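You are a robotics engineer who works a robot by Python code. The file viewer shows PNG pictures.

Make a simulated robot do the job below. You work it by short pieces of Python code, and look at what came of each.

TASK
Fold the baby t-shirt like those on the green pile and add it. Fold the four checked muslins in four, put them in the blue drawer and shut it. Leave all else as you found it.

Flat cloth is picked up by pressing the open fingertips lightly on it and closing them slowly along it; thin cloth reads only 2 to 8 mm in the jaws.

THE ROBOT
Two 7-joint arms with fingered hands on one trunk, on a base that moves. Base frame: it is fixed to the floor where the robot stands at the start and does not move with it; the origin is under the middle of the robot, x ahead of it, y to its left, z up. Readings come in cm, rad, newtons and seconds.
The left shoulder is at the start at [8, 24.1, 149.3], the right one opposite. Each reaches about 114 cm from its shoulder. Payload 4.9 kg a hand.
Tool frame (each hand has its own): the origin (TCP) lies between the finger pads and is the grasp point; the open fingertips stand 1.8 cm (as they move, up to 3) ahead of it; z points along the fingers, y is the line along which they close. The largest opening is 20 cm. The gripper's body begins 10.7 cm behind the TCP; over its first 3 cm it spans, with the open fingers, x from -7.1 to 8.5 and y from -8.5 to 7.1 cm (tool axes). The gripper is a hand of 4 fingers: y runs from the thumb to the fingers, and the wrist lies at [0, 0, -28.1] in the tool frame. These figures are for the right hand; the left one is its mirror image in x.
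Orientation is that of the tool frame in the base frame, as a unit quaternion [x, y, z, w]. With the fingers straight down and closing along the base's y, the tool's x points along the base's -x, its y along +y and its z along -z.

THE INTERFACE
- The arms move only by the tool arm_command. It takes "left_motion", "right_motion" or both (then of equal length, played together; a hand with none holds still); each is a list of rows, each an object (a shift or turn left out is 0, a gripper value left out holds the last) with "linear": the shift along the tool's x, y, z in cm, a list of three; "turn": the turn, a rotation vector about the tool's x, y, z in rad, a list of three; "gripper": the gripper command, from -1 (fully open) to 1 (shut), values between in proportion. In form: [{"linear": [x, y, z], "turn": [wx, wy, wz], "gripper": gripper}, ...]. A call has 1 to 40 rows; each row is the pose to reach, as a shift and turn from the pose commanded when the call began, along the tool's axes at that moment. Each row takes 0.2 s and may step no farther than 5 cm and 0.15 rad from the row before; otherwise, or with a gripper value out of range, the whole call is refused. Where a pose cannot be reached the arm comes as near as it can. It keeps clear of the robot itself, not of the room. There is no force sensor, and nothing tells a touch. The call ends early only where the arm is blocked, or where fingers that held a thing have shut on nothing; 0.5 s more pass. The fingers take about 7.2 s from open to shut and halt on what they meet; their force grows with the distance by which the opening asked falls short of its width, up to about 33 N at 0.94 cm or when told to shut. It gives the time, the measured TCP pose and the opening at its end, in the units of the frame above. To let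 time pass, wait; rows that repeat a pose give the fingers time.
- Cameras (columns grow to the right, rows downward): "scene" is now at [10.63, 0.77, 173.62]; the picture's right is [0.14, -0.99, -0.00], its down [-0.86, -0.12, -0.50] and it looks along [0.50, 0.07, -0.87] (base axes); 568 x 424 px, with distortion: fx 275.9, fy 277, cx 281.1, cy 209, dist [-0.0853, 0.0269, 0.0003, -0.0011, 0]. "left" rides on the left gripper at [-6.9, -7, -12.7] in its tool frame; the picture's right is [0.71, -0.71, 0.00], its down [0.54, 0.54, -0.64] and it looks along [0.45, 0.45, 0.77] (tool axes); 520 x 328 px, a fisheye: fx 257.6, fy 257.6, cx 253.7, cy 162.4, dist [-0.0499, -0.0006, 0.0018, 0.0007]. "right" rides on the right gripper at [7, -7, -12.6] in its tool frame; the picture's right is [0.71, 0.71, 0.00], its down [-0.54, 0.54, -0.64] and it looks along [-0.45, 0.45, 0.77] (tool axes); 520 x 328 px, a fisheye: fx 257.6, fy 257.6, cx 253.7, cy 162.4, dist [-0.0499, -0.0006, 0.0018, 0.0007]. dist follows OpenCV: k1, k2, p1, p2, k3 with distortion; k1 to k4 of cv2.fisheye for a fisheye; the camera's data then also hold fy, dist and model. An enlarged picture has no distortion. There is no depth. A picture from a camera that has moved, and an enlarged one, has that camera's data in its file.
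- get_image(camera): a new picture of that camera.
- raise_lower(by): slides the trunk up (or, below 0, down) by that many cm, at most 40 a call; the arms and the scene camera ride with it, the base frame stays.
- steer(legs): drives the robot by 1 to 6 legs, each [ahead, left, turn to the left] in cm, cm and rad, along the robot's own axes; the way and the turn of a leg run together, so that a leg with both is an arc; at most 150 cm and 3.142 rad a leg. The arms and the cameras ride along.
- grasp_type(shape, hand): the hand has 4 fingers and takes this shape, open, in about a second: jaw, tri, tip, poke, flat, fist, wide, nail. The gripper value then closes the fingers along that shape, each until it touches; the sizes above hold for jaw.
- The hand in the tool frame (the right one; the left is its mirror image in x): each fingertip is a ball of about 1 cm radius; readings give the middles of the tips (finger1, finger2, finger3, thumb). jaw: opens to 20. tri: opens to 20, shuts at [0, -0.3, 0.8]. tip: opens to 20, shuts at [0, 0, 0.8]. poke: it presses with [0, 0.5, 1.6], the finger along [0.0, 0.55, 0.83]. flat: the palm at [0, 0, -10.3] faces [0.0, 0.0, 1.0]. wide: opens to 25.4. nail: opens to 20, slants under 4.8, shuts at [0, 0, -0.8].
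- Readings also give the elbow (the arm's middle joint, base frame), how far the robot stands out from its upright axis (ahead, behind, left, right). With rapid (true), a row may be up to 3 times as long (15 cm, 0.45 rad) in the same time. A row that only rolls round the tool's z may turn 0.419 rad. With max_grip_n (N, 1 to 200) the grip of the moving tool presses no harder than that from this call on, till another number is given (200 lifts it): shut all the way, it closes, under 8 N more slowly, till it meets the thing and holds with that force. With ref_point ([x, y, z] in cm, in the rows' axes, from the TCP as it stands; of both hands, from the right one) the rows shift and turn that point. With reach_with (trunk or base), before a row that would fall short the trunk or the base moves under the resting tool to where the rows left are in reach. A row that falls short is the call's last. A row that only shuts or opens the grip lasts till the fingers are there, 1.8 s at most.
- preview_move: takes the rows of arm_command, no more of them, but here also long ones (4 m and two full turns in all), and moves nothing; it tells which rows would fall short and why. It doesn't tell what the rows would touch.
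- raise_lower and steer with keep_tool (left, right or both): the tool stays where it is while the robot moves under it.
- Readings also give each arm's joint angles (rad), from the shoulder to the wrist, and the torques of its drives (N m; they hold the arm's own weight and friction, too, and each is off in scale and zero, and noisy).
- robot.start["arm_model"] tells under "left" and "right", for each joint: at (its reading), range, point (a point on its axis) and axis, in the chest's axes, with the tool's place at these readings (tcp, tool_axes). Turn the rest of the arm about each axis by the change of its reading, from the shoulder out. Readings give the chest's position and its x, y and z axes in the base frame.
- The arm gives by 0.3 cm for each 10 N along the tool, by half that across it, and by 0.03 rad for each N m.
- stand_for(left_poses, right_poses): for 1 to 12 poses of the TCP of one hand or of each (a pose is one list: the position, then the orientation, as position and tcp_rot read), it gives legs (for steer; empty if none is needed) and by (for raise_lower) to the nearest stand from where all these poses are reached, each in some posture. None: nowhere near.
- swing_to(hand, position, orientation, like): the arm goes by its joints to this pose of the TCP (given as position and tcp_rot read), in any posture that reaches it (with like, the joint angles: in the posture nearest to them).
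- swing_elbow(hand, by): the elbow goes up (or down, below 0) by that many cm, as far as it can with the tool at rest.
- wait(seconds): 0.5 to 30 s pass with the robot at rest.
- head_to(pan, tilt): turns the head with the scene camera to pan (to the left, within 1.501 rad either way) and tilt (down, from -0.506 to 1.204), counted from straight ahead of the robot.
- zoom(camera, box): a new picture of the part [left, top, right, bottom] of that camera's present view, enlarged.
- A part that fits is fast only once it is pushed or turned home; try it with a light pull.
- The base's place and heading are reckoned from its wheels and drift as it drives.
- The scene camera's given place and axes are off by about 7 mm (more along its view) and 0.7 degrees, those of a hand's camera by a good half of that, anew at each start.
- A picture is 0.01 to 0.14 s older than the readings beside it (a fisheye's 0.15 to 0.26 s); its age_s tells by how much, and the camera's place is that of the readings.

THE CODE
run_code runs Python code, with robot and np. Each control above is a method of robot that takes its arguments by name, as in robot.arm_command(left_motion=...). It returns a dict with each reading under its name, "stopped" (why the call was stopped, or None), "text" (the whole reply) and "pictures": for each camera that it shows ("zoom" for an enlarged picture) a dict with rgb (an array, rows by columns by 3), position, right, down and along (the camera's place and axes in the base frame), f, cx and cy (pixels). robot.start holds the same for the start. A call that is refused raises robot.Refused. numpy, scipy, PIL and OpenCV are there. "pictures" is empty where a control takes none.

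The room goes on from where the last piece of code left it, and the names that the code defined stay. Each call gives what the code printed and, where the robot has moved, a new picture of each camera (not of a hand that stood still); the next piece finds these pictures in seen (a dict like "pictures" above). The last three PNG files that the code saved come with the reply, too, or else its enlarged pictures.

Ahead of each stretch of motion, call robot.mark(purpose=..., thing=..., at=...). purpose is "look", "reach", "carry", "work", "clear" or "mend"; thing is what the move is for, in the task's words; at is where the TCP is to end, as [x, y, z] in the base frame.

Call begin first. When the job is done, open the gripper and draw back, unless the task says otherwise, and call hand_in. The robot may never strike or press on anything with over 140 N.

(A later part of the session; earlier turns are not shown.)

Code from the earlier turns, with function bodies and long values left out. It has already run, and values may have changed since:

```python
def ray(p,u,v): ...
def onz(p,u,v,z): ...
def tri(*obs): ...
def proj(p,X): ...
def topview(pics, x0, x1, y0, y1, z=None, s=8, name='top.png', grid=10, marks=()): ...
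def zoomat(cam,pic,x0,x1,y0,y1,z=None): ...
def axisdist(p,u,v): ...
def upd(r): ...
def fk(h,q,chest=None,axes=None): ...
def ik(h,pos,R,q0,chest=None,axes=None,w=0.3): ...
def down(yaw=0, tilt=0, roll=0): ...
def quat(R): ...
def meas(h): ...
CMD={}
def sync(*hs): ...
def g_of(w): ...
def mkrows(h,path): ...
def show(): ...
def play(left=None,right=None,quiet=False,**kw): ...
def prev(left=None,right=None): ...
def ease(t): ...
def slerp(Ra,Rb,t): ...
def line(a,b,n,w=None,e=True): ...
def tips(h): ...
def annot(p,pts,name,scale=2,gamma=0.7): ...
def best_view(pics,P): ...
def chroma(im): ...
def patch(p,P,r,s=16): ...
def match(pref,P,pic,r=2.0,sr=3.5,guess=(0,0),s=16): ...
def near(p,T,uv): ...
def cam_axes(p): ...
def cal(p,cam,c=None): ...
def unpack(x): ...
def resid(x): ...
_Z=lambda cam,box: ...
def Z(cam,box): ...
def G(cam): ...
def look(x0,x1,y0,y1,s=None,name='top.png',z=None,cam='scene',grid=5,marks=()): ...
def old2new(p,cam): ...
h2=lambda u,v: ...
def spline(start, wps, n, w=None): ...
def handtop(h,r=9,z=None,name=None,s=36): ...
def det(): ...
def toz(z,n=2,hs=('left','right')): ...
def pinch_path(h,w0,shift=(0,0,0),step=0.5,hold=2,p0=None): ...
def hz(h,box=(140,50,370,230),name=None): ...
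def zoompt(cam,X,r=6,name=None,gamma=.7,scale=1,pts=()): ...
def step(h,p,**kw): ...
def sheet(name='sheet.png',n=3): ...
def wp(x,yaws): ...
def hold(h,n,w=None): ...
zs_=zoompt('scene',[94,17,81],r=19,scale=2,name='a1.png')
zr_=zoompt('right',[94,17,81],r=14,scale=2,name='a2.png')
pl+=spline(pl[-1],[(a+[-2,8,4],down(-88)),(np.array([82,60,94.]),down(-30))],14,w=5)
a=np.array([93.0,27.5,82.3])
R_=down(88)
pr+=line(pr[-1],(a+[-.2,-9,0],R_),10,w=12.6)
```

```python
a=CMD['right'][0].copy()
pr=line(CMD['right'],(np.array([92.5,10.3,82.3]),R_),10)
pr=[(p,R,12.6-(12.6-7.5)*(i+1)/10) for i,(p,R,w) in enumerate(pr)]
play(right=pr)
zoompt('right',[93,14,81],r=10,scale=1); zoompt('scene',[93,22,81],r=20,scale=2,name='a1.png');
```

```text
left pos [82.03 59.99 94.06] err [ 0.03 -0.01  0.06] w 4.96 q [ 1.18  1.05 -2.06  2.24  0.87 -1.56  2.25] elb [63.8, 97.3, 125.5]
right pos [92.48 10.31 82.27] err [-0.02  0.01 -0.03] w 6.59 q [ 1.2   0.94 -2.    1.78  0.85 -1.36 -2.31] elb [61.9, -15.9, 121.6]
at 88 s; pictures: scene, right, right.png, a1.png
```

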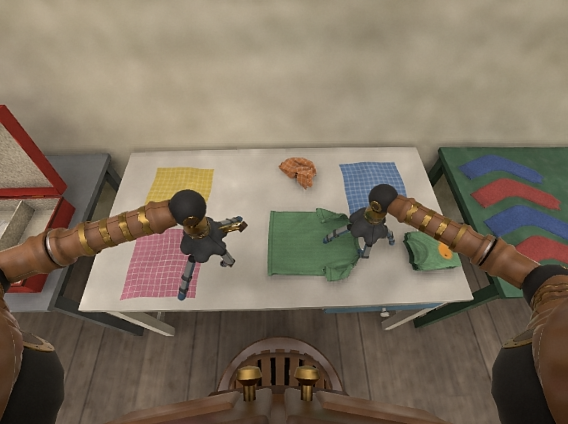

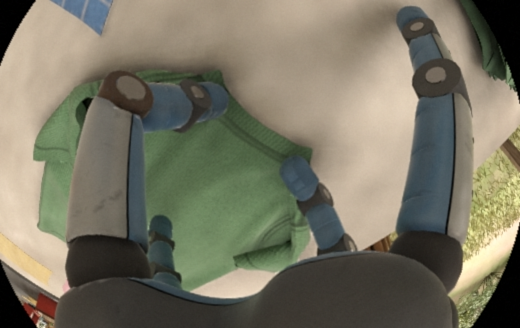

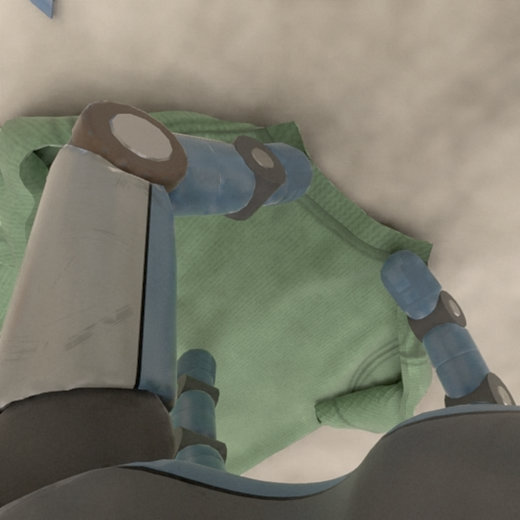

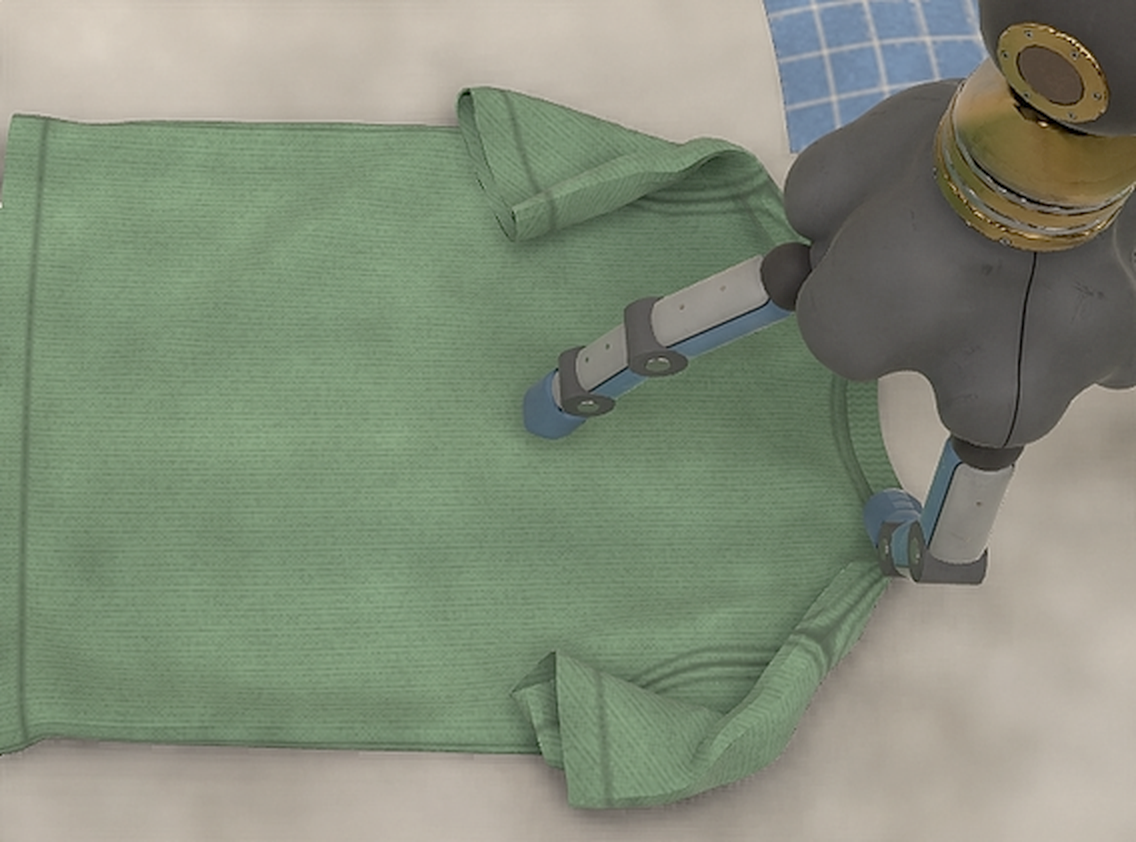

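```python
robot.mark(purpose='mend',thing='baby t-shirt',at=[82,18.5,82.3])
R_=down(90); zs=82.32
def ramp(path,w0,w1): 
    n=len(path); return [(p,R,w0+(w1-w0)*(i+1)/n) for i,(p,R,w) in enumerate(path)]
pr=ramp(spline(CMD['right'],[(np.array([92.7,14,84.]),R_),(np.array([93,20.3,zs]),R_)],9),7.5,11.5)
pr+=ramp(line(pr[-1],(np.array([82.3,18.5,zs]),R_),16),11.5,19)
play(right=pr)
zoompt('scene',[90,22,81],r=24,scale=2,name='a1.png');
```

```text
left pos [82.03 60.02 94.06] err [0.03 0.02 0.06] w 4.96 q [ 1.18  1.05 -2.06  2.24  0.87 -1.56  2.25] elb [63.9, 97.3, 125.5]
right pos [82.3  18.54 82.32] err [0.   0.04 0.  ] w 18.8 q [ 1.25  0.9  -2.19  2.01  0.7  -1.43 -2.09] elb [59.6, -15.2, 119.6]
at 94 s; pictures: scene, right, a1.png
```

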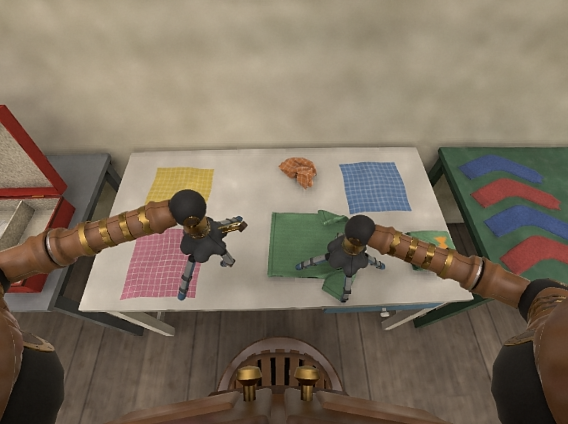

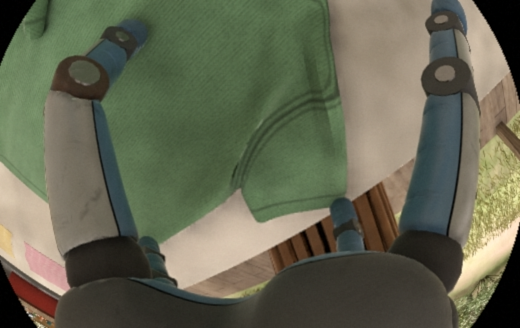

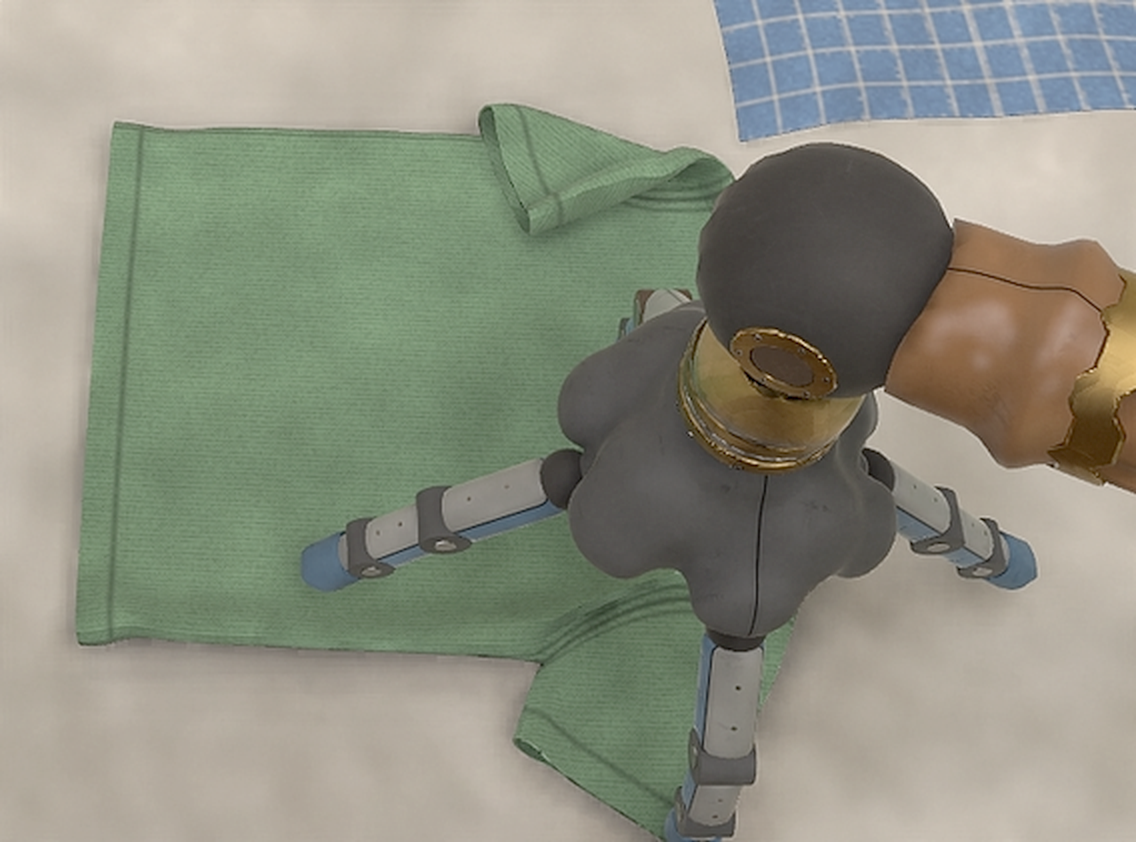

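```python
robot.mark(purpose='mend',thing='baby t-shirt',at=[103.7,18.7,83.25])
Rr=down(90,0,-5)
pr=spline(CMD['right'],[(np.array([85,19.3,83.7]),Rr),(np.array([89.3,20.4,83.25]),Rr),(np.array([96,20.2,83.25]),Rr),(np.array([103.9,18.9,83.25]),Rr)],22,w=19)
pr2=spline(pr[-1],[(np.array([104,17,88.]),Rr),(np.array([92,-2,96.]),down(30))],20)
pr+=ramp(pr2,19,8)
robot_path=pr
play(right=pr[:22]); robot.mark(purpose='reach',thing='baby t-shirt',at=[92,-2,96]); play(right=pr[22:])
look(66,120,2,52,z=80.4);
```

```text
left pos [82.04 60.04 94.05] err [0.04 0.04 0.05] w 4.96 q [ 1.18  1.05 -2.06  2.25  0.87 -1.56  2.25] elb [63.8, 97.3, 125.4]
right pos [103.86  18.9   83.19] err [-0.04  0.   -0.06] w 18.98 q [ 0.76  0.93 -1.7   1.4   1.   -1.44 -2.4 ] elb [74.4, -5.9, 122.0]
left pos [82.05 59.97 94.06] err [ 0.05 -0.03  0.06] w 4.96 q [ 1.18  1.05 -2.06  2.24  0.87 -1.56  2.25] elb [63.9, 97.3, 125.4]
right pos [92.04 -2.1  95.93] err [ 0.04 -0.1  -0.07] w 7.99 q [ 1.46  0.89 -1.7   1.96  0.89 -1.71 -1.61] elb [53.5, -18.2, 120.6]
scale 16
at 104 s; pictures: scene, right, top.png
```

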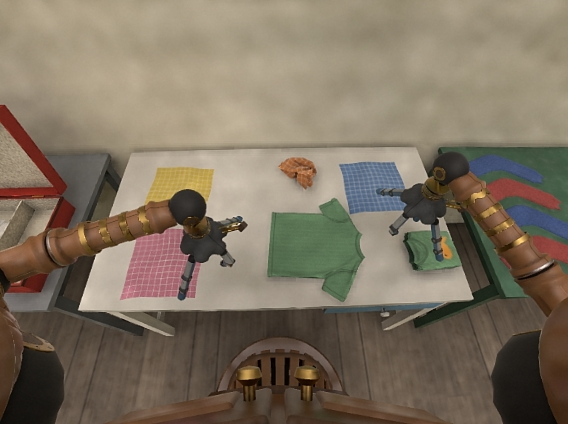

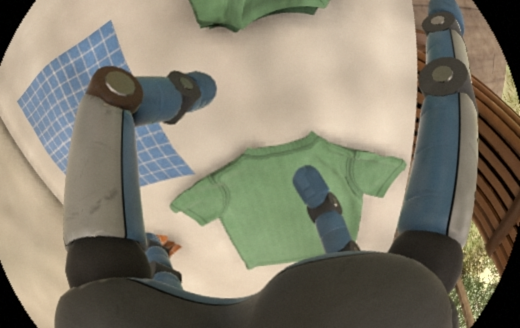

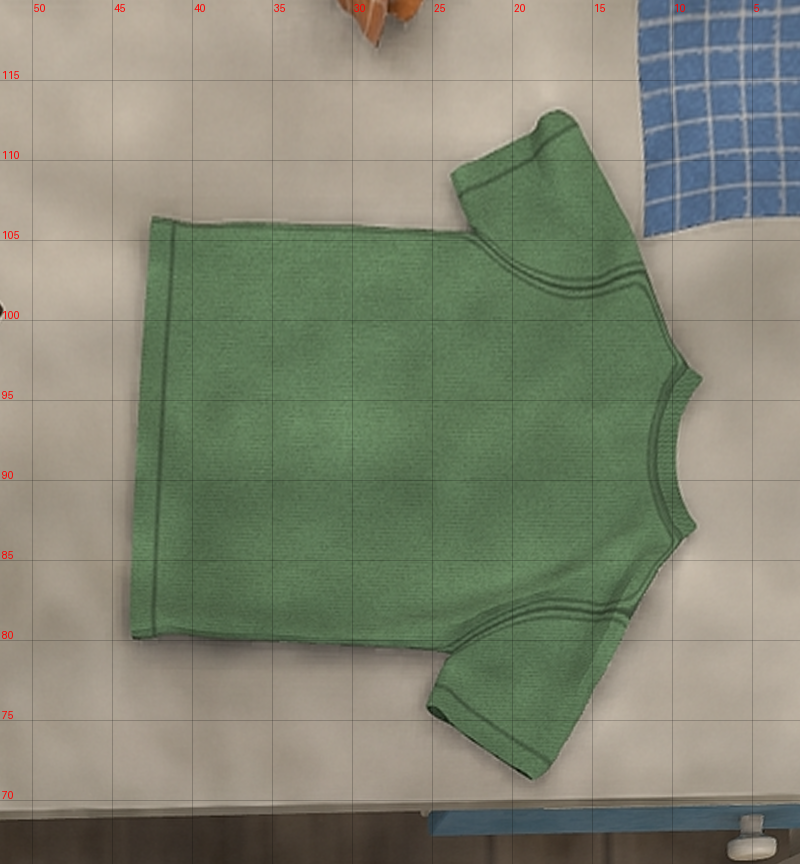

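```python
RR=down(92); gR=np.array([75.6,20.3,81.75])
robot.mark(purpose='reach',thing='baby t-shirt',at=gR.tolist())
p=spline(CMD['right'],[(gR+[2,-3,7],RR),(gR+[0,0,1.2],RR)],14,w=4.2); p+=line(p[-1],(gR,RR),3,w=4.2)
ims=[]
step('right',p,max_grip_n=3)
def cl(w0,ws,g,R,sh): return [(g+np.array(sh)*(w0-w)/2,R,w) for w in ws]
step('right',cl(4.2,[3.8,3.4,3.0],gR,RR,[1,0,0]))
step('right',cl(4.2,[2.6,2.2,1.8],gR,RR,[1,0,0]))
sheet()
```

```text
z 82.00 w 4.37 [-0.09  2.98  0.76] [ 0.03 -2.94  0.8 ] [14.57  0.01 -1.34]
z 81.87 w 3.92 [0.03 2.53 0.55] [-0.02 -2.46  0.61] [13.32 -0.03 -0.32]
z 81.86 w 3.81 [0.03 2.53 0.55] [ 0.03 -2.39  0.58] [13.14 -0.06 -0.22]
at 110 s; pictures: scene, right, sheet.png
```

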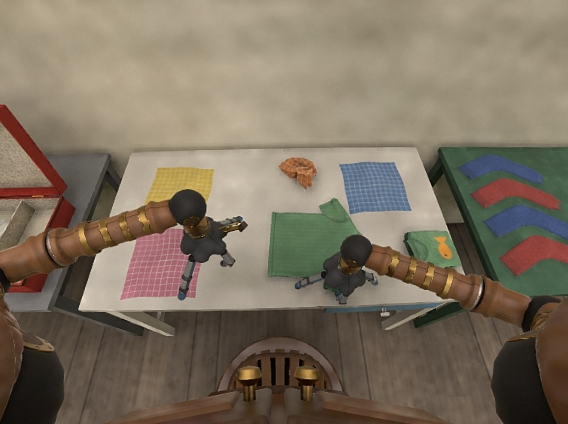

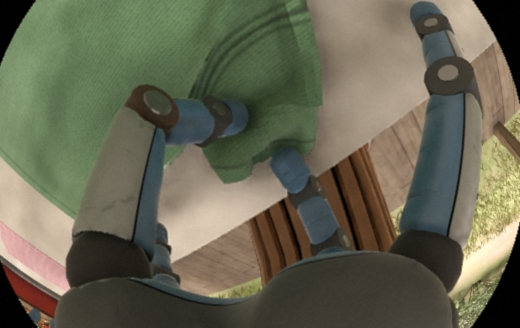

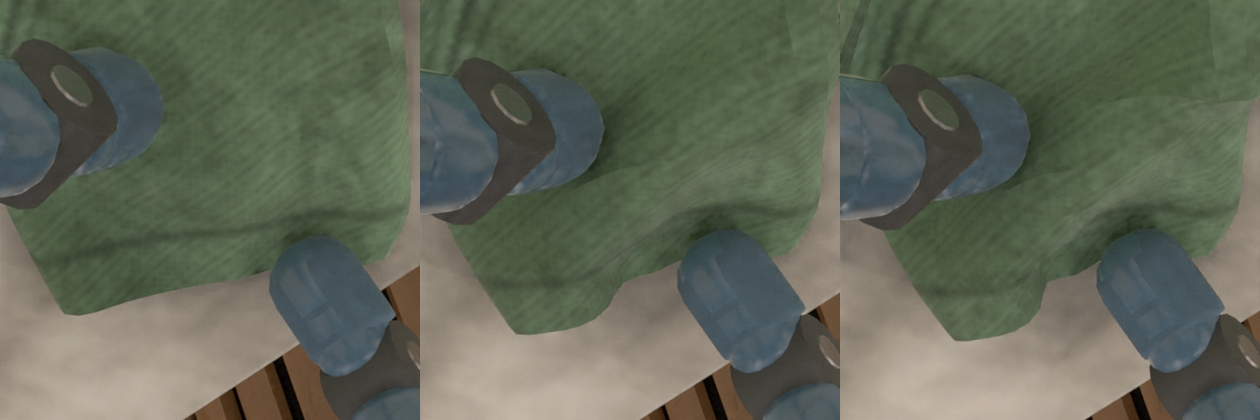

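```python
ims=[]
g2=CMD['right'][0].copy()
step('right',[(g2+[0,0,-.1],RR,2.4),(g2+[0.1,0,-.2],RR,2.0)],max_grip_n=10)
step('right',[(g2+[0.3,0,-.2],RR,1.5),(g2+[0.5,0,-.2],RR,0.0)])
sheet(n=2)
```

```text
z 81.57 w 3.07 [0.05 1.31 0.2 ] [-0.04 -1.6   0.27] [11.85 -0.01  0.55]
z 81.56 w 2.41 [-0.03  0.96  0.27] [-0.03 -1.28  0.24] [11.6  -0.04  0.67]
at 112 s; pictures: scene, right, sheet.png
```

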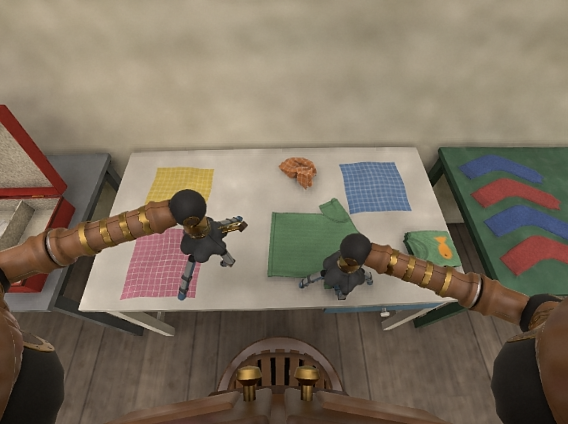

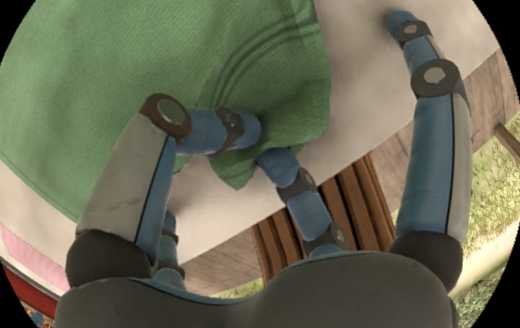

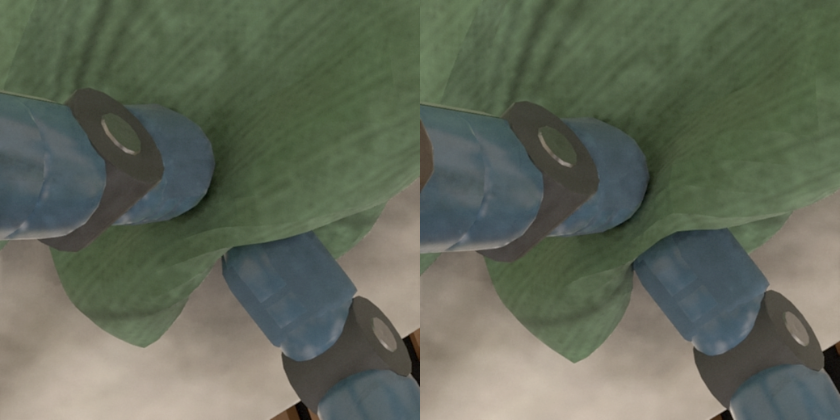

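```python
robot.mark(purpose='work',thing='baby t-shirt',at=[92,19.6,85.2])
pr=spline(CMD['right'],[(np.array([78.6,20.2,85.5]),down(92,0,0)),(np.array([84,20,88.3]),down(91,0,-8)),(np.array([89.3,19.7,87.]),down(89,0,-22)),(np.array([92,19.6,85.2]),down(88,0,-30))],16)
r=prev(right=pr)
if 'every row' in r['text']:
    play(right=pr); zoompt('scene',[90,26,81],r=24,scale=2,name='a1.png'); zoompt('left',[86,34,82],r=16,scale=1)
```

```text
every row is in reach
right fingertips at the last pose, as now bent (base frame): [[91.3, 8.0, 84.6], [91.0, 19.6, 85.5], [92.1, 31.3, 84.6], [93.0, 19.5, 84.2]]
left pos [82.03 60.03 94.02] err [0.03 0.03 0.02] w 4.96 q [ 1.18  1.05 -2.06  2.25  0.87 -1.56  2.25] elb [63.8, 97.3, 125.4]
right pos [92.01 19.64 85.17] err [ 0.01  0.04 -0.03] w 1.55 q [ 0.76  0.87 -1.67  1.38  1.25 -1.76 -2.38] elb [73.4, -5.0, 120.3]
Traceback (most recent call last):
  File "code42", line 6, in <module>
    play(right=pr); zoompt('scene',[90,26,81],r=24,scale=2,name='a1.png'); zoompt('left',[86,34,82],r=16,scale=1)
                                                                           ~~~~~~^^^^^^^^^^^^^^^^^^^^^^^^^^^^^^^^
  File "code26", line 5, in zoompt
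    z=Z(cam,[max(0,uv[0]-a),max(0,uv[1]-a*.8),min(w,uv[0]+a),min(h,uv[1]+a*.8)])
  File "code15", line 25, in Z
    def Z(cam,box): return cal(_Z(cam,box),cam)
                               ~~^^^^^^^^^
  File "code15", line 24, in <lambda>
    _Z=lambda cam,box: robot.zoom(camera=cam,box=[int(b) for b in box])['pictures']['zoom']
                       ~~~~~~~~~~^^^^^^^^^^^^^^^^^^^^^^^^^^^^^^^^^^^^^^
Refused: -28 is not a number from 0 to 328
at 116 s; pictures: scene, right, a1.png
```

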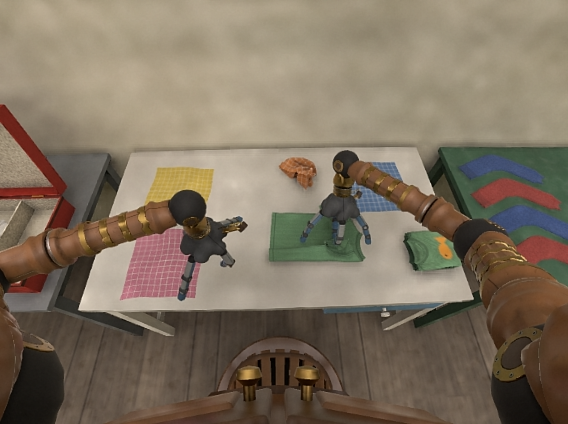

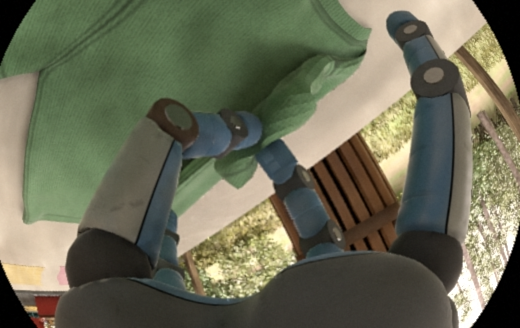

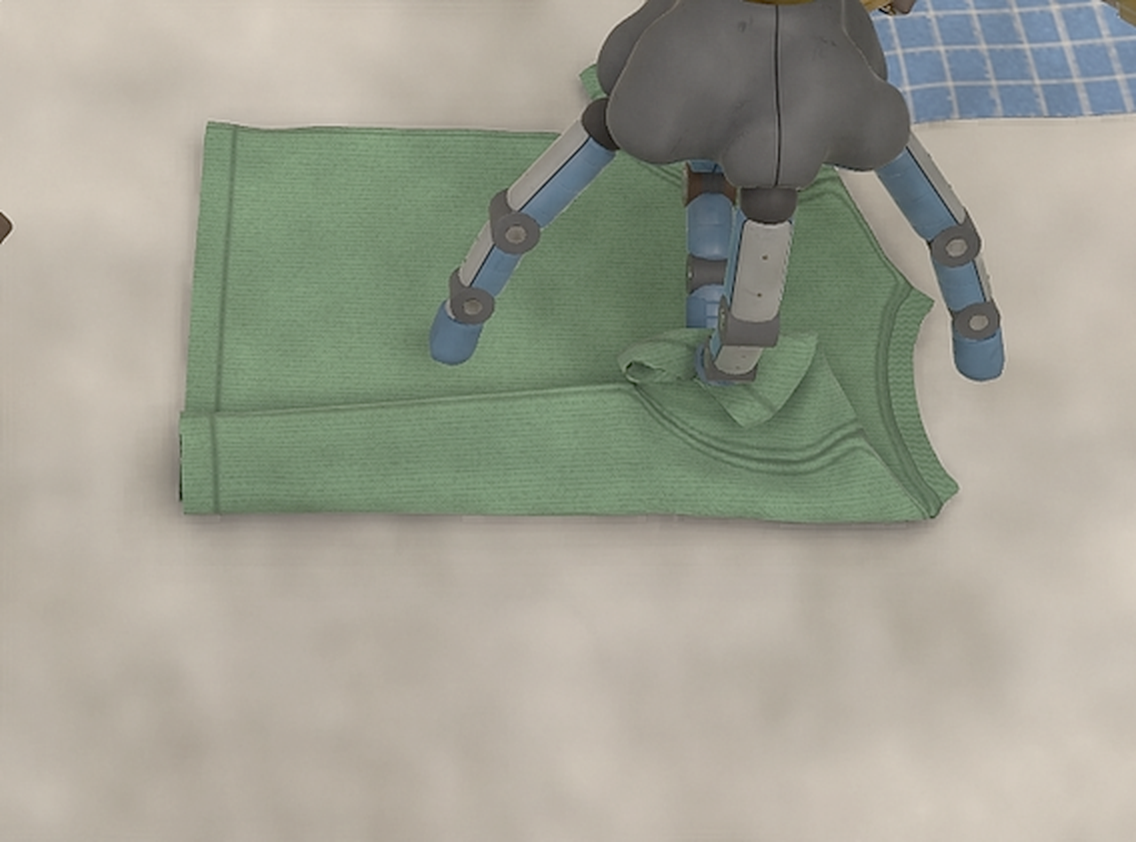

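```python
def zoompt(cam,X,r=6,name=None,gamma=.7,scale=1,pts=()):
    p=G(cam); uv=proj(p,X)[0]; D=np.linalg.norm(np.array(X)-p['position']); a=p['f']*r/D
    h,w=p['rgb'].shape[:2]; u=np.clip(uv[0],10,w-10); v=np.clip(uv[1],10,h-10)
    z=Z(cam,[max(0,u-a),max(0,v-a*.8),min(w,u+a),min(h,v+a*.8)])
    annot(z,pts,name or cam+'.png',scale=scale,gamma=gamma); return z
look(78,110,4,48,z=80.7,grid=2);
```

```text
scale 25
at 116 s; pictures: top.png
```

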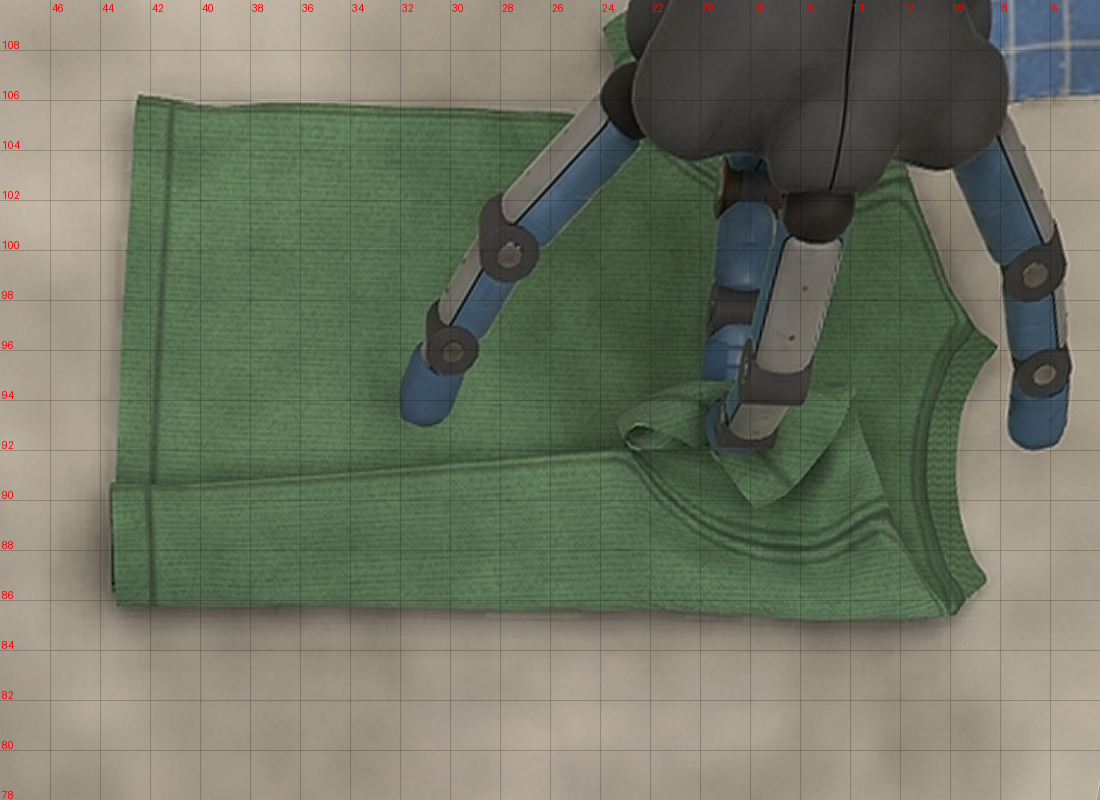

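```python
robot.mark(purpose='clear',thing='baby t-shirt',at=[108,18.5,90])
p0,R0=CMD['right']
pr=[(p0+[0.1,0,0],R0,2.5),(p0+[0.5,0,0.1],R0,3.2),(p0+[1.0,0,0.3],R0,3.8),(p0+[1.8,0,0.5],R0,4.2)]
pr+=spline(pr[-1],[(np.array([99,19.3,88.]),down(88,0,-18)),(np.array([108,18.5,90.]),down(88))],12,w=4.2)
play(right=pr)
look(78,116,4,48,z=80.7,grid=2);
```

```text
left pos [82.02 60.02 94.02] err [0.02 0.02 0.02] w 4.96 q [ 1.18  1.05 -2.06  2.24  0.87 -1.56  2.25] elb [63.8, 97.3, 125.5]
right pos [108.03  18.44  89.99] err [ 0.03 -0.06 -0.01] w 4.29 q [ 0.77  0.97 -1.61  1.48  0.97 -1.49 -2.36] elb [75.3, -7.1, 124.0]
scale 23
at 119 s; pictures: scene, right, top.png
```

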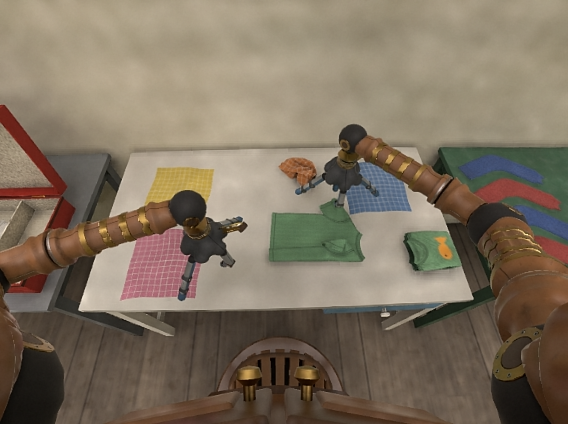

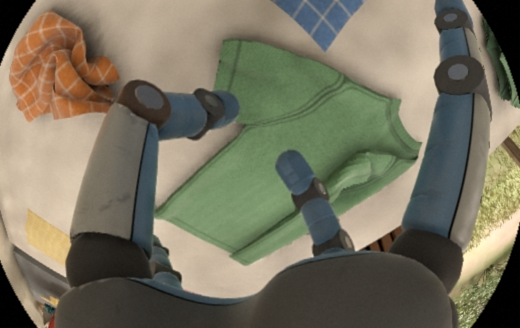

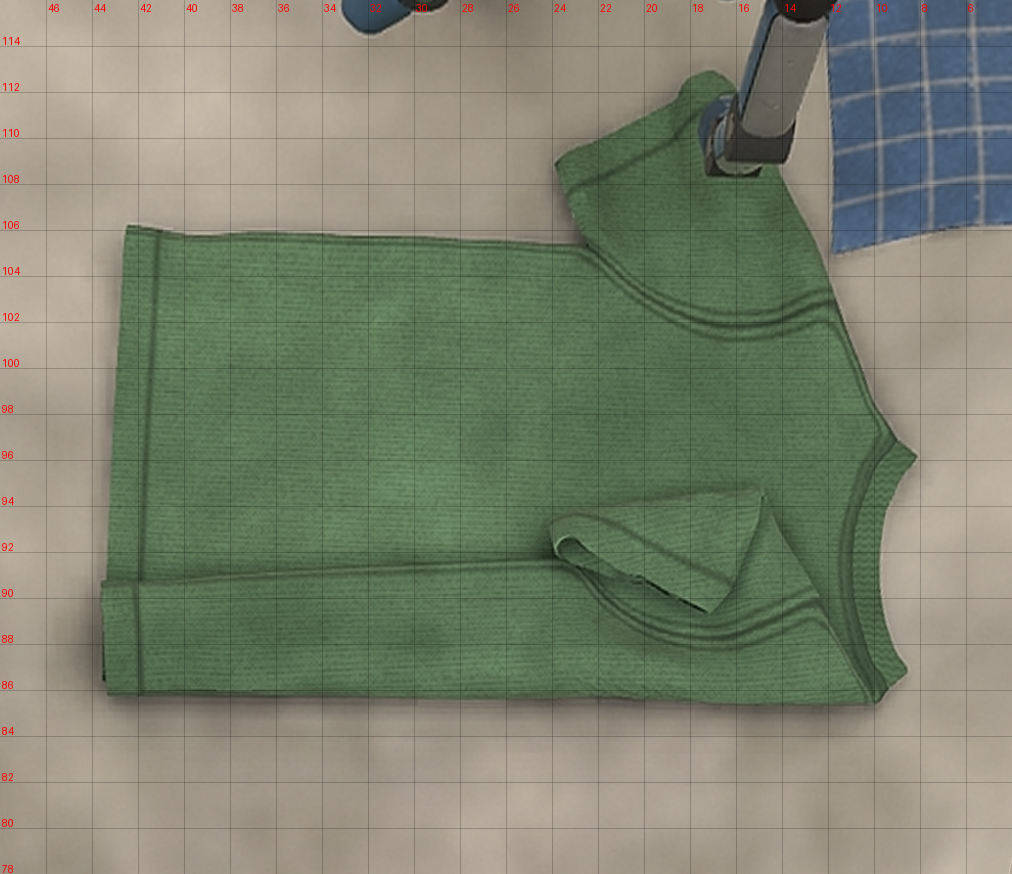

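```python
zs_=zoompt('scene',[91,22,81],r=13,scale=2,name='a1.png')
zr_=zoompt('right',[91,20,81],r=9,scale=2,name='a2.png')
```

```text
at 119 s; pictures: a1.png, a2.png
```

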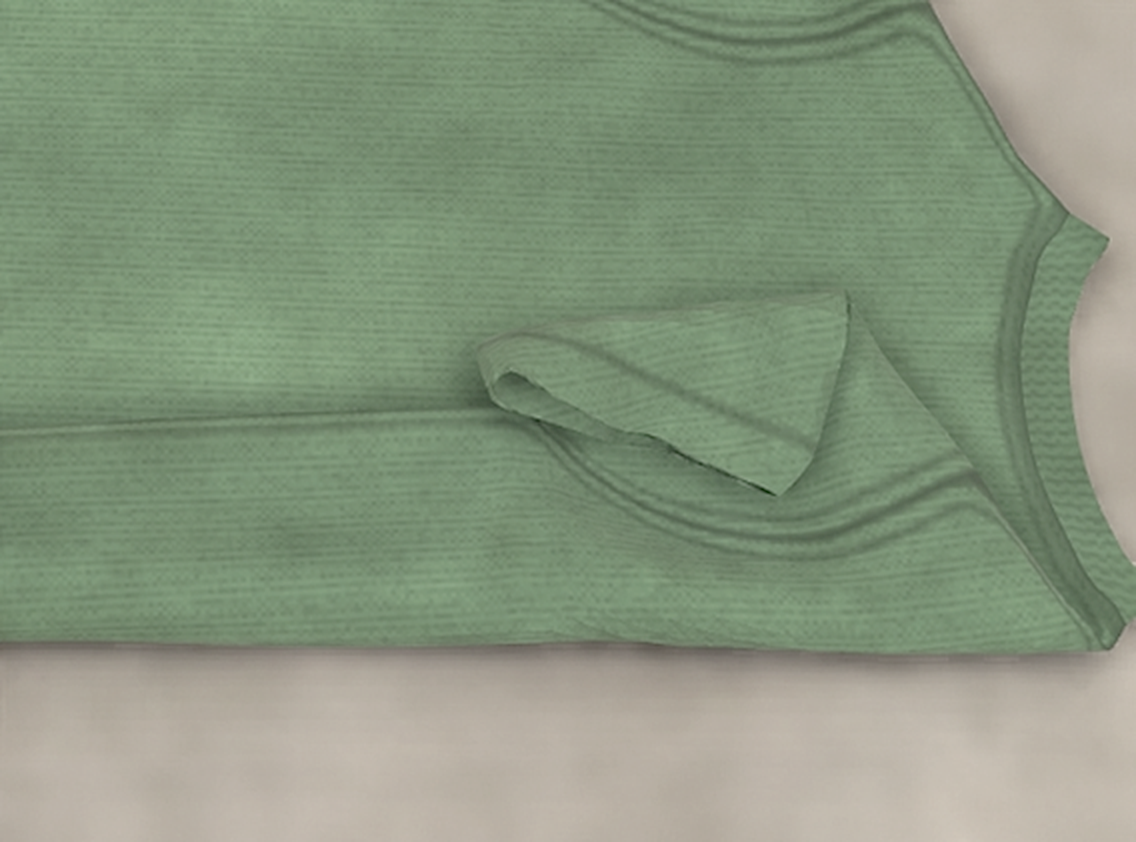

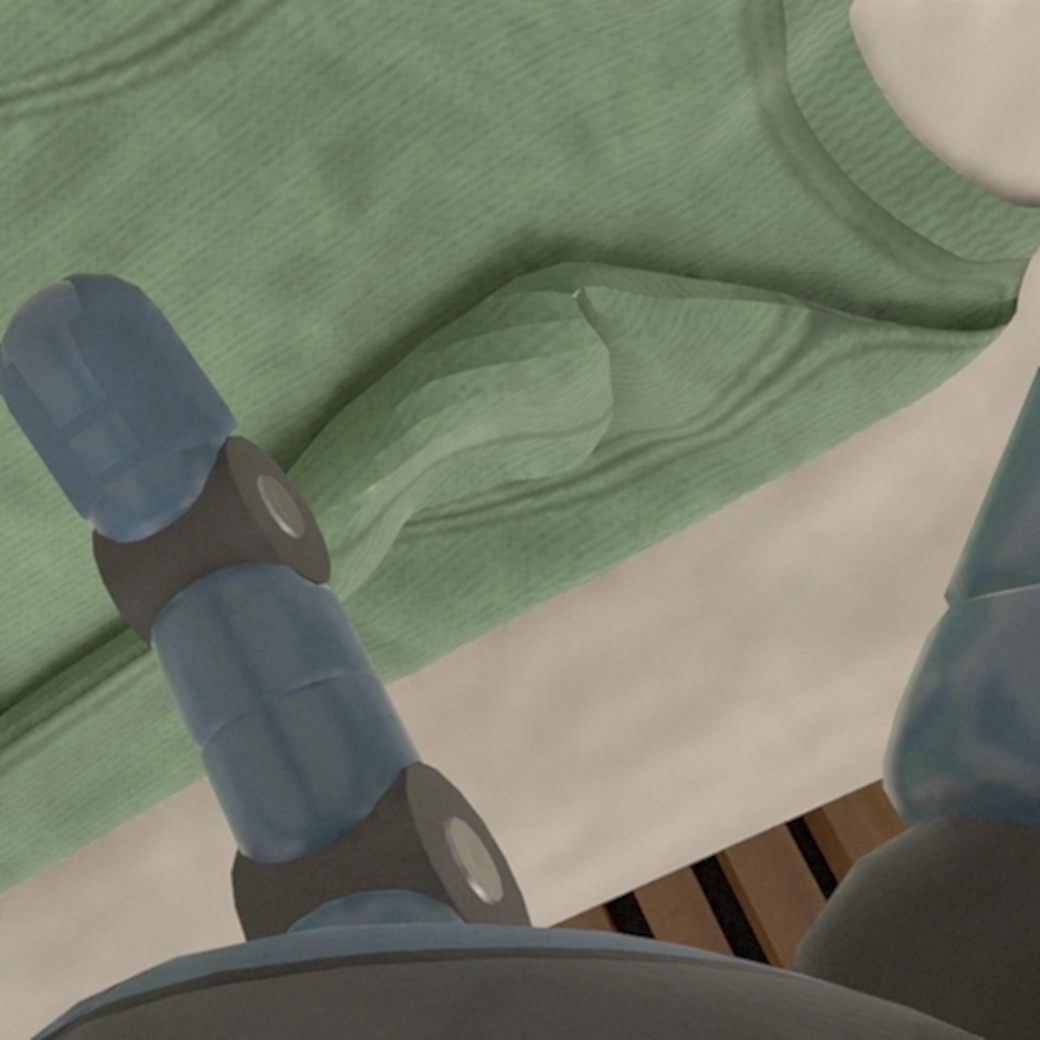

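```python
for n,a,b in [('cuff corner',(777,495),(582,470)),('cuff hemline top',(815,455),(609,418)),('J fold top edge',(847,296),(578,292)),('shoulder seam',(972,475),(810,310)),('neck',(1108,648),(1008,318))]:
    print(n,tri((zs_,*h2(*a)),(zr_,*h2(*b))))
```

```text
cuff corner (array([89.27, 17.45, 80.99]), [0.18, 0.18])
cuff hemline top (array([90.26, 16.37, 81.04]), [0.12, 0.12])
J fold top edge (array([94.17, 15.12, 81.62]), [0.04, 0.04])
shoulder seam (array([89.79, 12.51, 80.82]), [0.02, 0.02])
neck (array([85.73,  9.85, 80.01]), [0.16, 0.16])
at 119 s; pictures: none, as the robot has not moved
```

```python
robot.mark(purpose='work',thing='baby t-shirt',at=[102,17.6,82.6])
Rr=down(88,0,3)
pr=spline(CMD['right'],[(np.array([96,18.6,87.]),Rr),(np.array([92.3,18.6,83.0]),Rr)],11,w=4.2)
pr+=spline(pr[-1],[(np.array([93.6,18.5,82.75]),Rr),(np.array([98,18.1,82.7]),Rr),(np.array([102.5,17.6,82.6]),Rr)],12,w=4.2)
RR=down(76); gR=np.array([108.2,19.2,81.75])
pr2=spline(pr[-1],[(np.array([105.5,18.3,84.]),down(82)),(gR+[0,0,1.4],RR)],6,w=4.2)
play(right=pr,quiet=True); robot.mark(purpose='reach',thing='baby t-shirt',at=gR.tolist()); play(right=pr2)
look(78,116,4,48,z=80.7,grid=2); handtop('right');
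```

```text
left pos [82.02 60.04 94.02] err [0.02 0.04 0.02] w 4.96 q [ 1.18  1.05 -2.06  2.24  0.87 -1.56  2.25] elb [63.8, 97.3, 125.5]
right pos [108.17  19.25  83.08] err [-0.03  0.05 -0.07] w 4.37 q [ 0.71  0.89 -1.6   1.34  0.9  -1.4  -2.21] elb [74.7, -4.0, 121.0]
scale 23
at 126 s; pictures: scene, right, top.png, right.png
```

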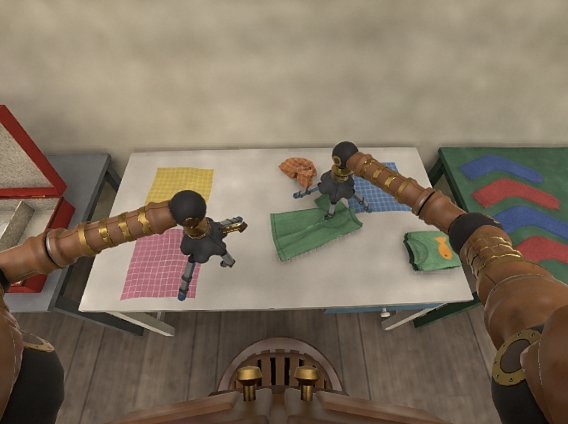

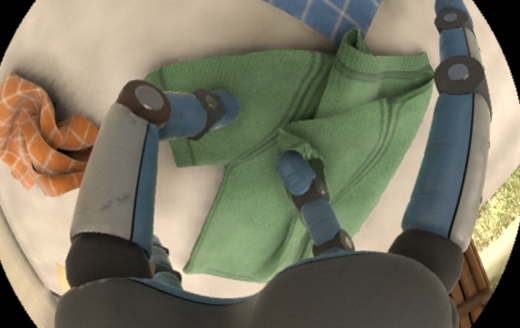

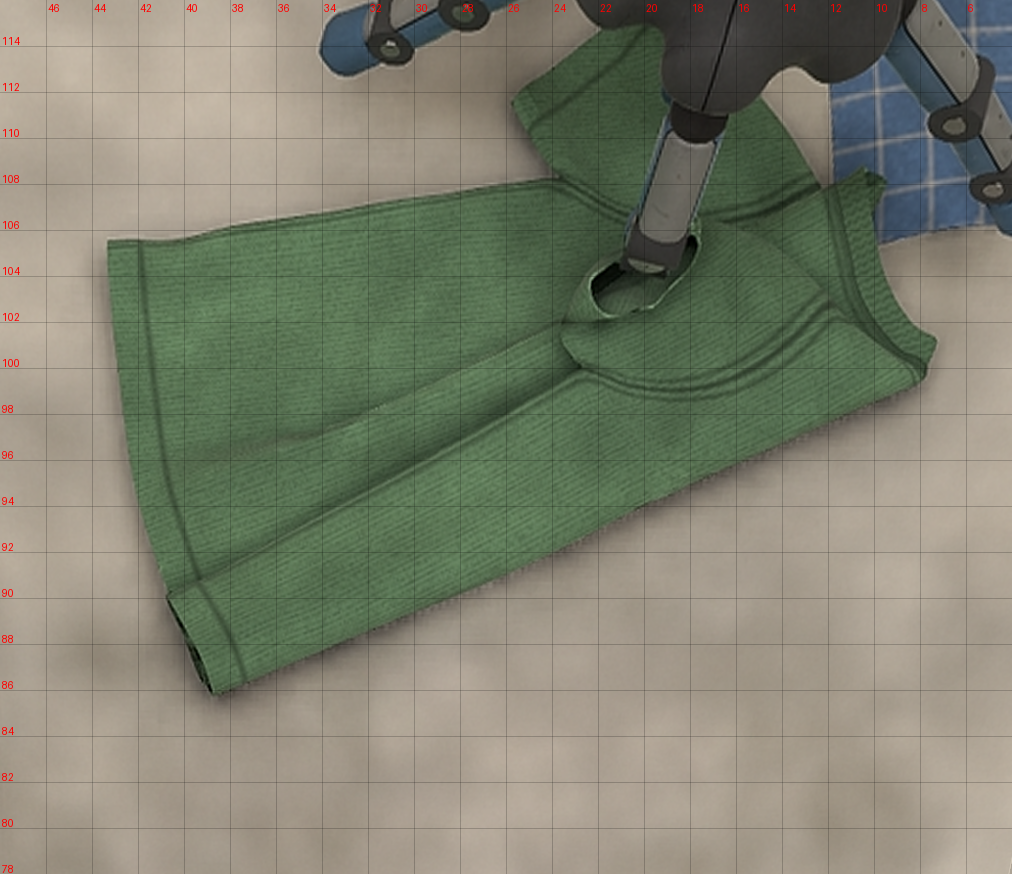

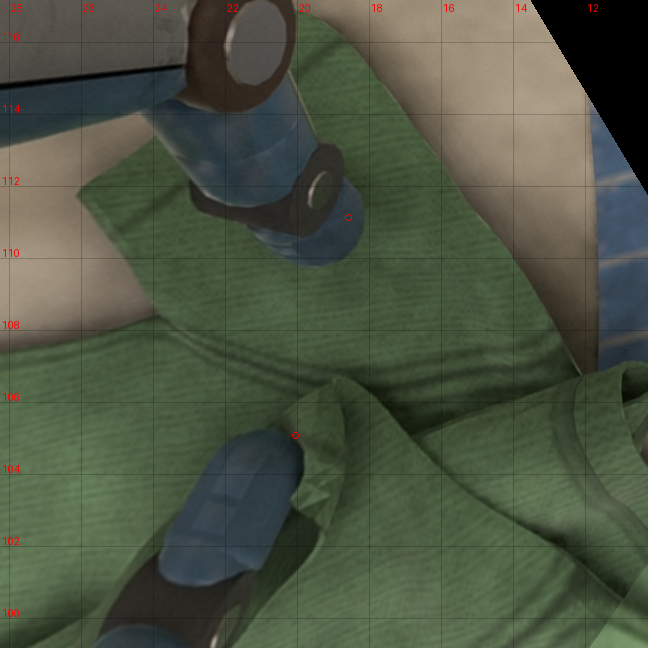

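```python
robot.mark(purpose='mend',thing='baby t-shirt',at=[96.3,18.5,83.5])
p0,R0=CMD['right']
pr=ramp(spline(CMD['right'],[(p0+[-2.2,0.5,1.5],R0),(p0+[-5,1,5.5],down(62)),(np.array([97.5,18.7,87.]),down(32)),(np.array([96.3,18.5,84.]),down(24))],18),4.2,8)
play(right=pr)
handtop('right',r=13,z=80.7,s=30);
```

```text
left pos [82.02 60.03 94.02] err [0.02 0.03 0.02] w 4.96 q [ 1.18  1.05 -2.06  2.24  0.87 -1.56  2.25] elb [63.8, 97.3, 125.5]
right pos [96.27 18.47 83.97] err [-0.03 -0.03 -0.03] w 7.99 q [ 1.07  0.62 -1.67  1.72  0.62 -1.64 -1.32] elb [61.8, -5.1, 112.8]
at 130 s; pictures: scene, right, right.png
```

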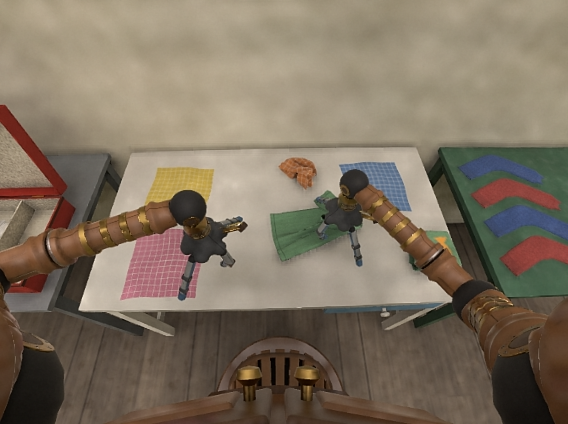

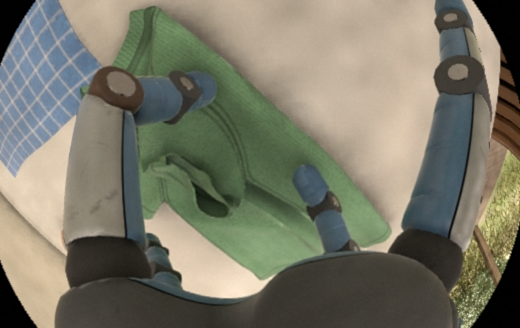

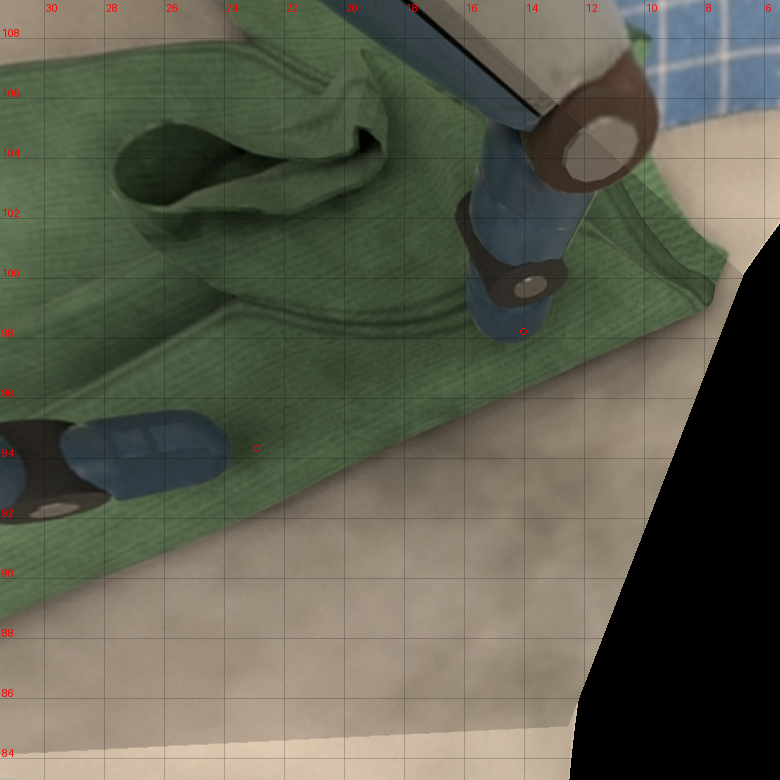

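```python
robot.mark(purpose='mend',thing='baby t-shirt',at=[86.8,22.3,82.1])
pr=line(CMD['right'],(np.array([96.3,18.5,82.08]),down(24)),4,w=8)
pr+=line(pr[-1],(np.array([92.3,19.6,82.08]),down(14)),7,w=8)
play(right=pr); det()
handtop('right',r=13,z=80.7,s=30);
```

```text
left pos [82.01 60.04 94.02] err [0.01 0.04 0.02] w 4.96 q [ 1.18  1.05 -2.06  2.24  0.87 -1.56  2.25] elb [63.8, 97.3, 125.5]
right pos [92.44 19.54 82.24] err [ 0.14 -0.06  0.16] w 7.88 q [ 1.2   0.54 -1.76  1.78  0.53 -1.65 -1.17] elb [57.7, -3.7, 110.6]
  left cmd z 94.00 meas z 94.02 w 4.96 tips [0.03 3.49 0.76] [-0.01 -3.59  0.86] tq [-0.39 19.87 10.25  7.8  -0.04 -0.01  0.04]
  right cmd z 82.08 meas z 82.24 w 7.88 tips [-0.01  4.94  0.8 ] [-0.01 -5.01  0.9 ] tq [-1.51  9.46  7.    8.11  0.69 -0.07  0.23]
at 132 s; pictures: scene, right, right.png
```

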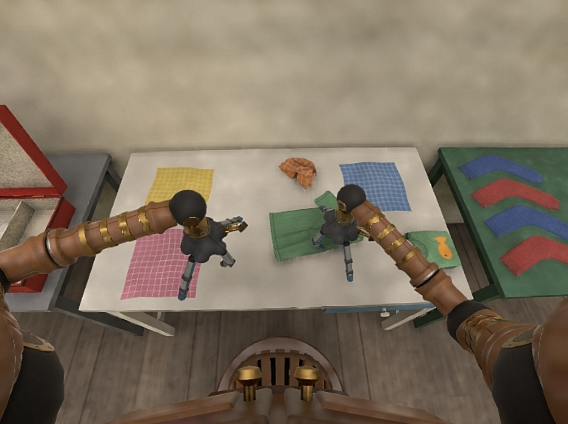

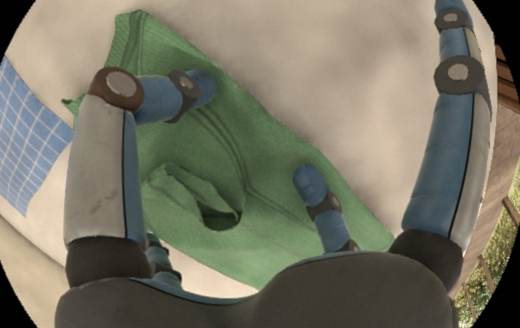

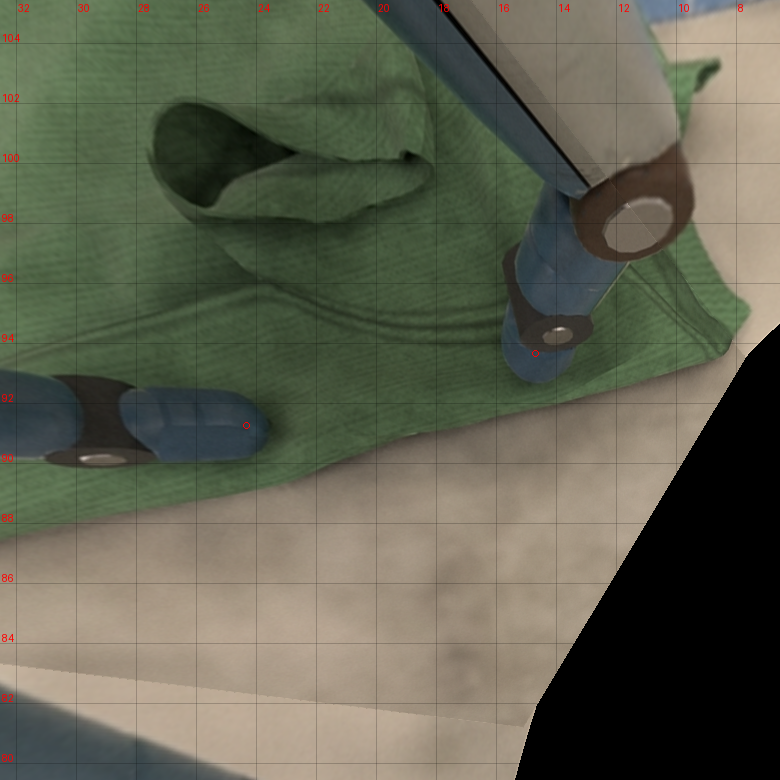

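```python
pr=line(CMD['right'],(np.array([85.8,22.8,82.1]),down(-2)),10,w=8)
play(right=pr,quiet=True)
robot.mark(purpose='reach',thing='baby t-shirt',at=[108,18,91])
pr=ramp(spline(CMD['right'],[(np.array([86.2,22.8,87.5]),down(0)),(np.array([96,20,91.5]),down(40)),(np.array([108,18,91.]),down(84))],20),8,4.2)
play(right=pr)
look(78,116,4,50,z=80.6,grid=2);
```

```text
left pos [82.03 60.03 94.02] err [0.03 0.03 0.02] w 4.96 q [ 1.18  1.05 -2.06  2.25  0.87 -1.56  2.25] elb [63.8, 97.3, 125.4]
right pos [107.97  17.99  90.98] err [-0.03 -0.01 -0.02] w 4.22 q [ 0.78  0.95 -1.57  1.5   0.95 -1.53 -2.3 ] elb [74.8, -7.1, 123.5]
scale 23
at 140 s; pictures: scene, right, top.png
```

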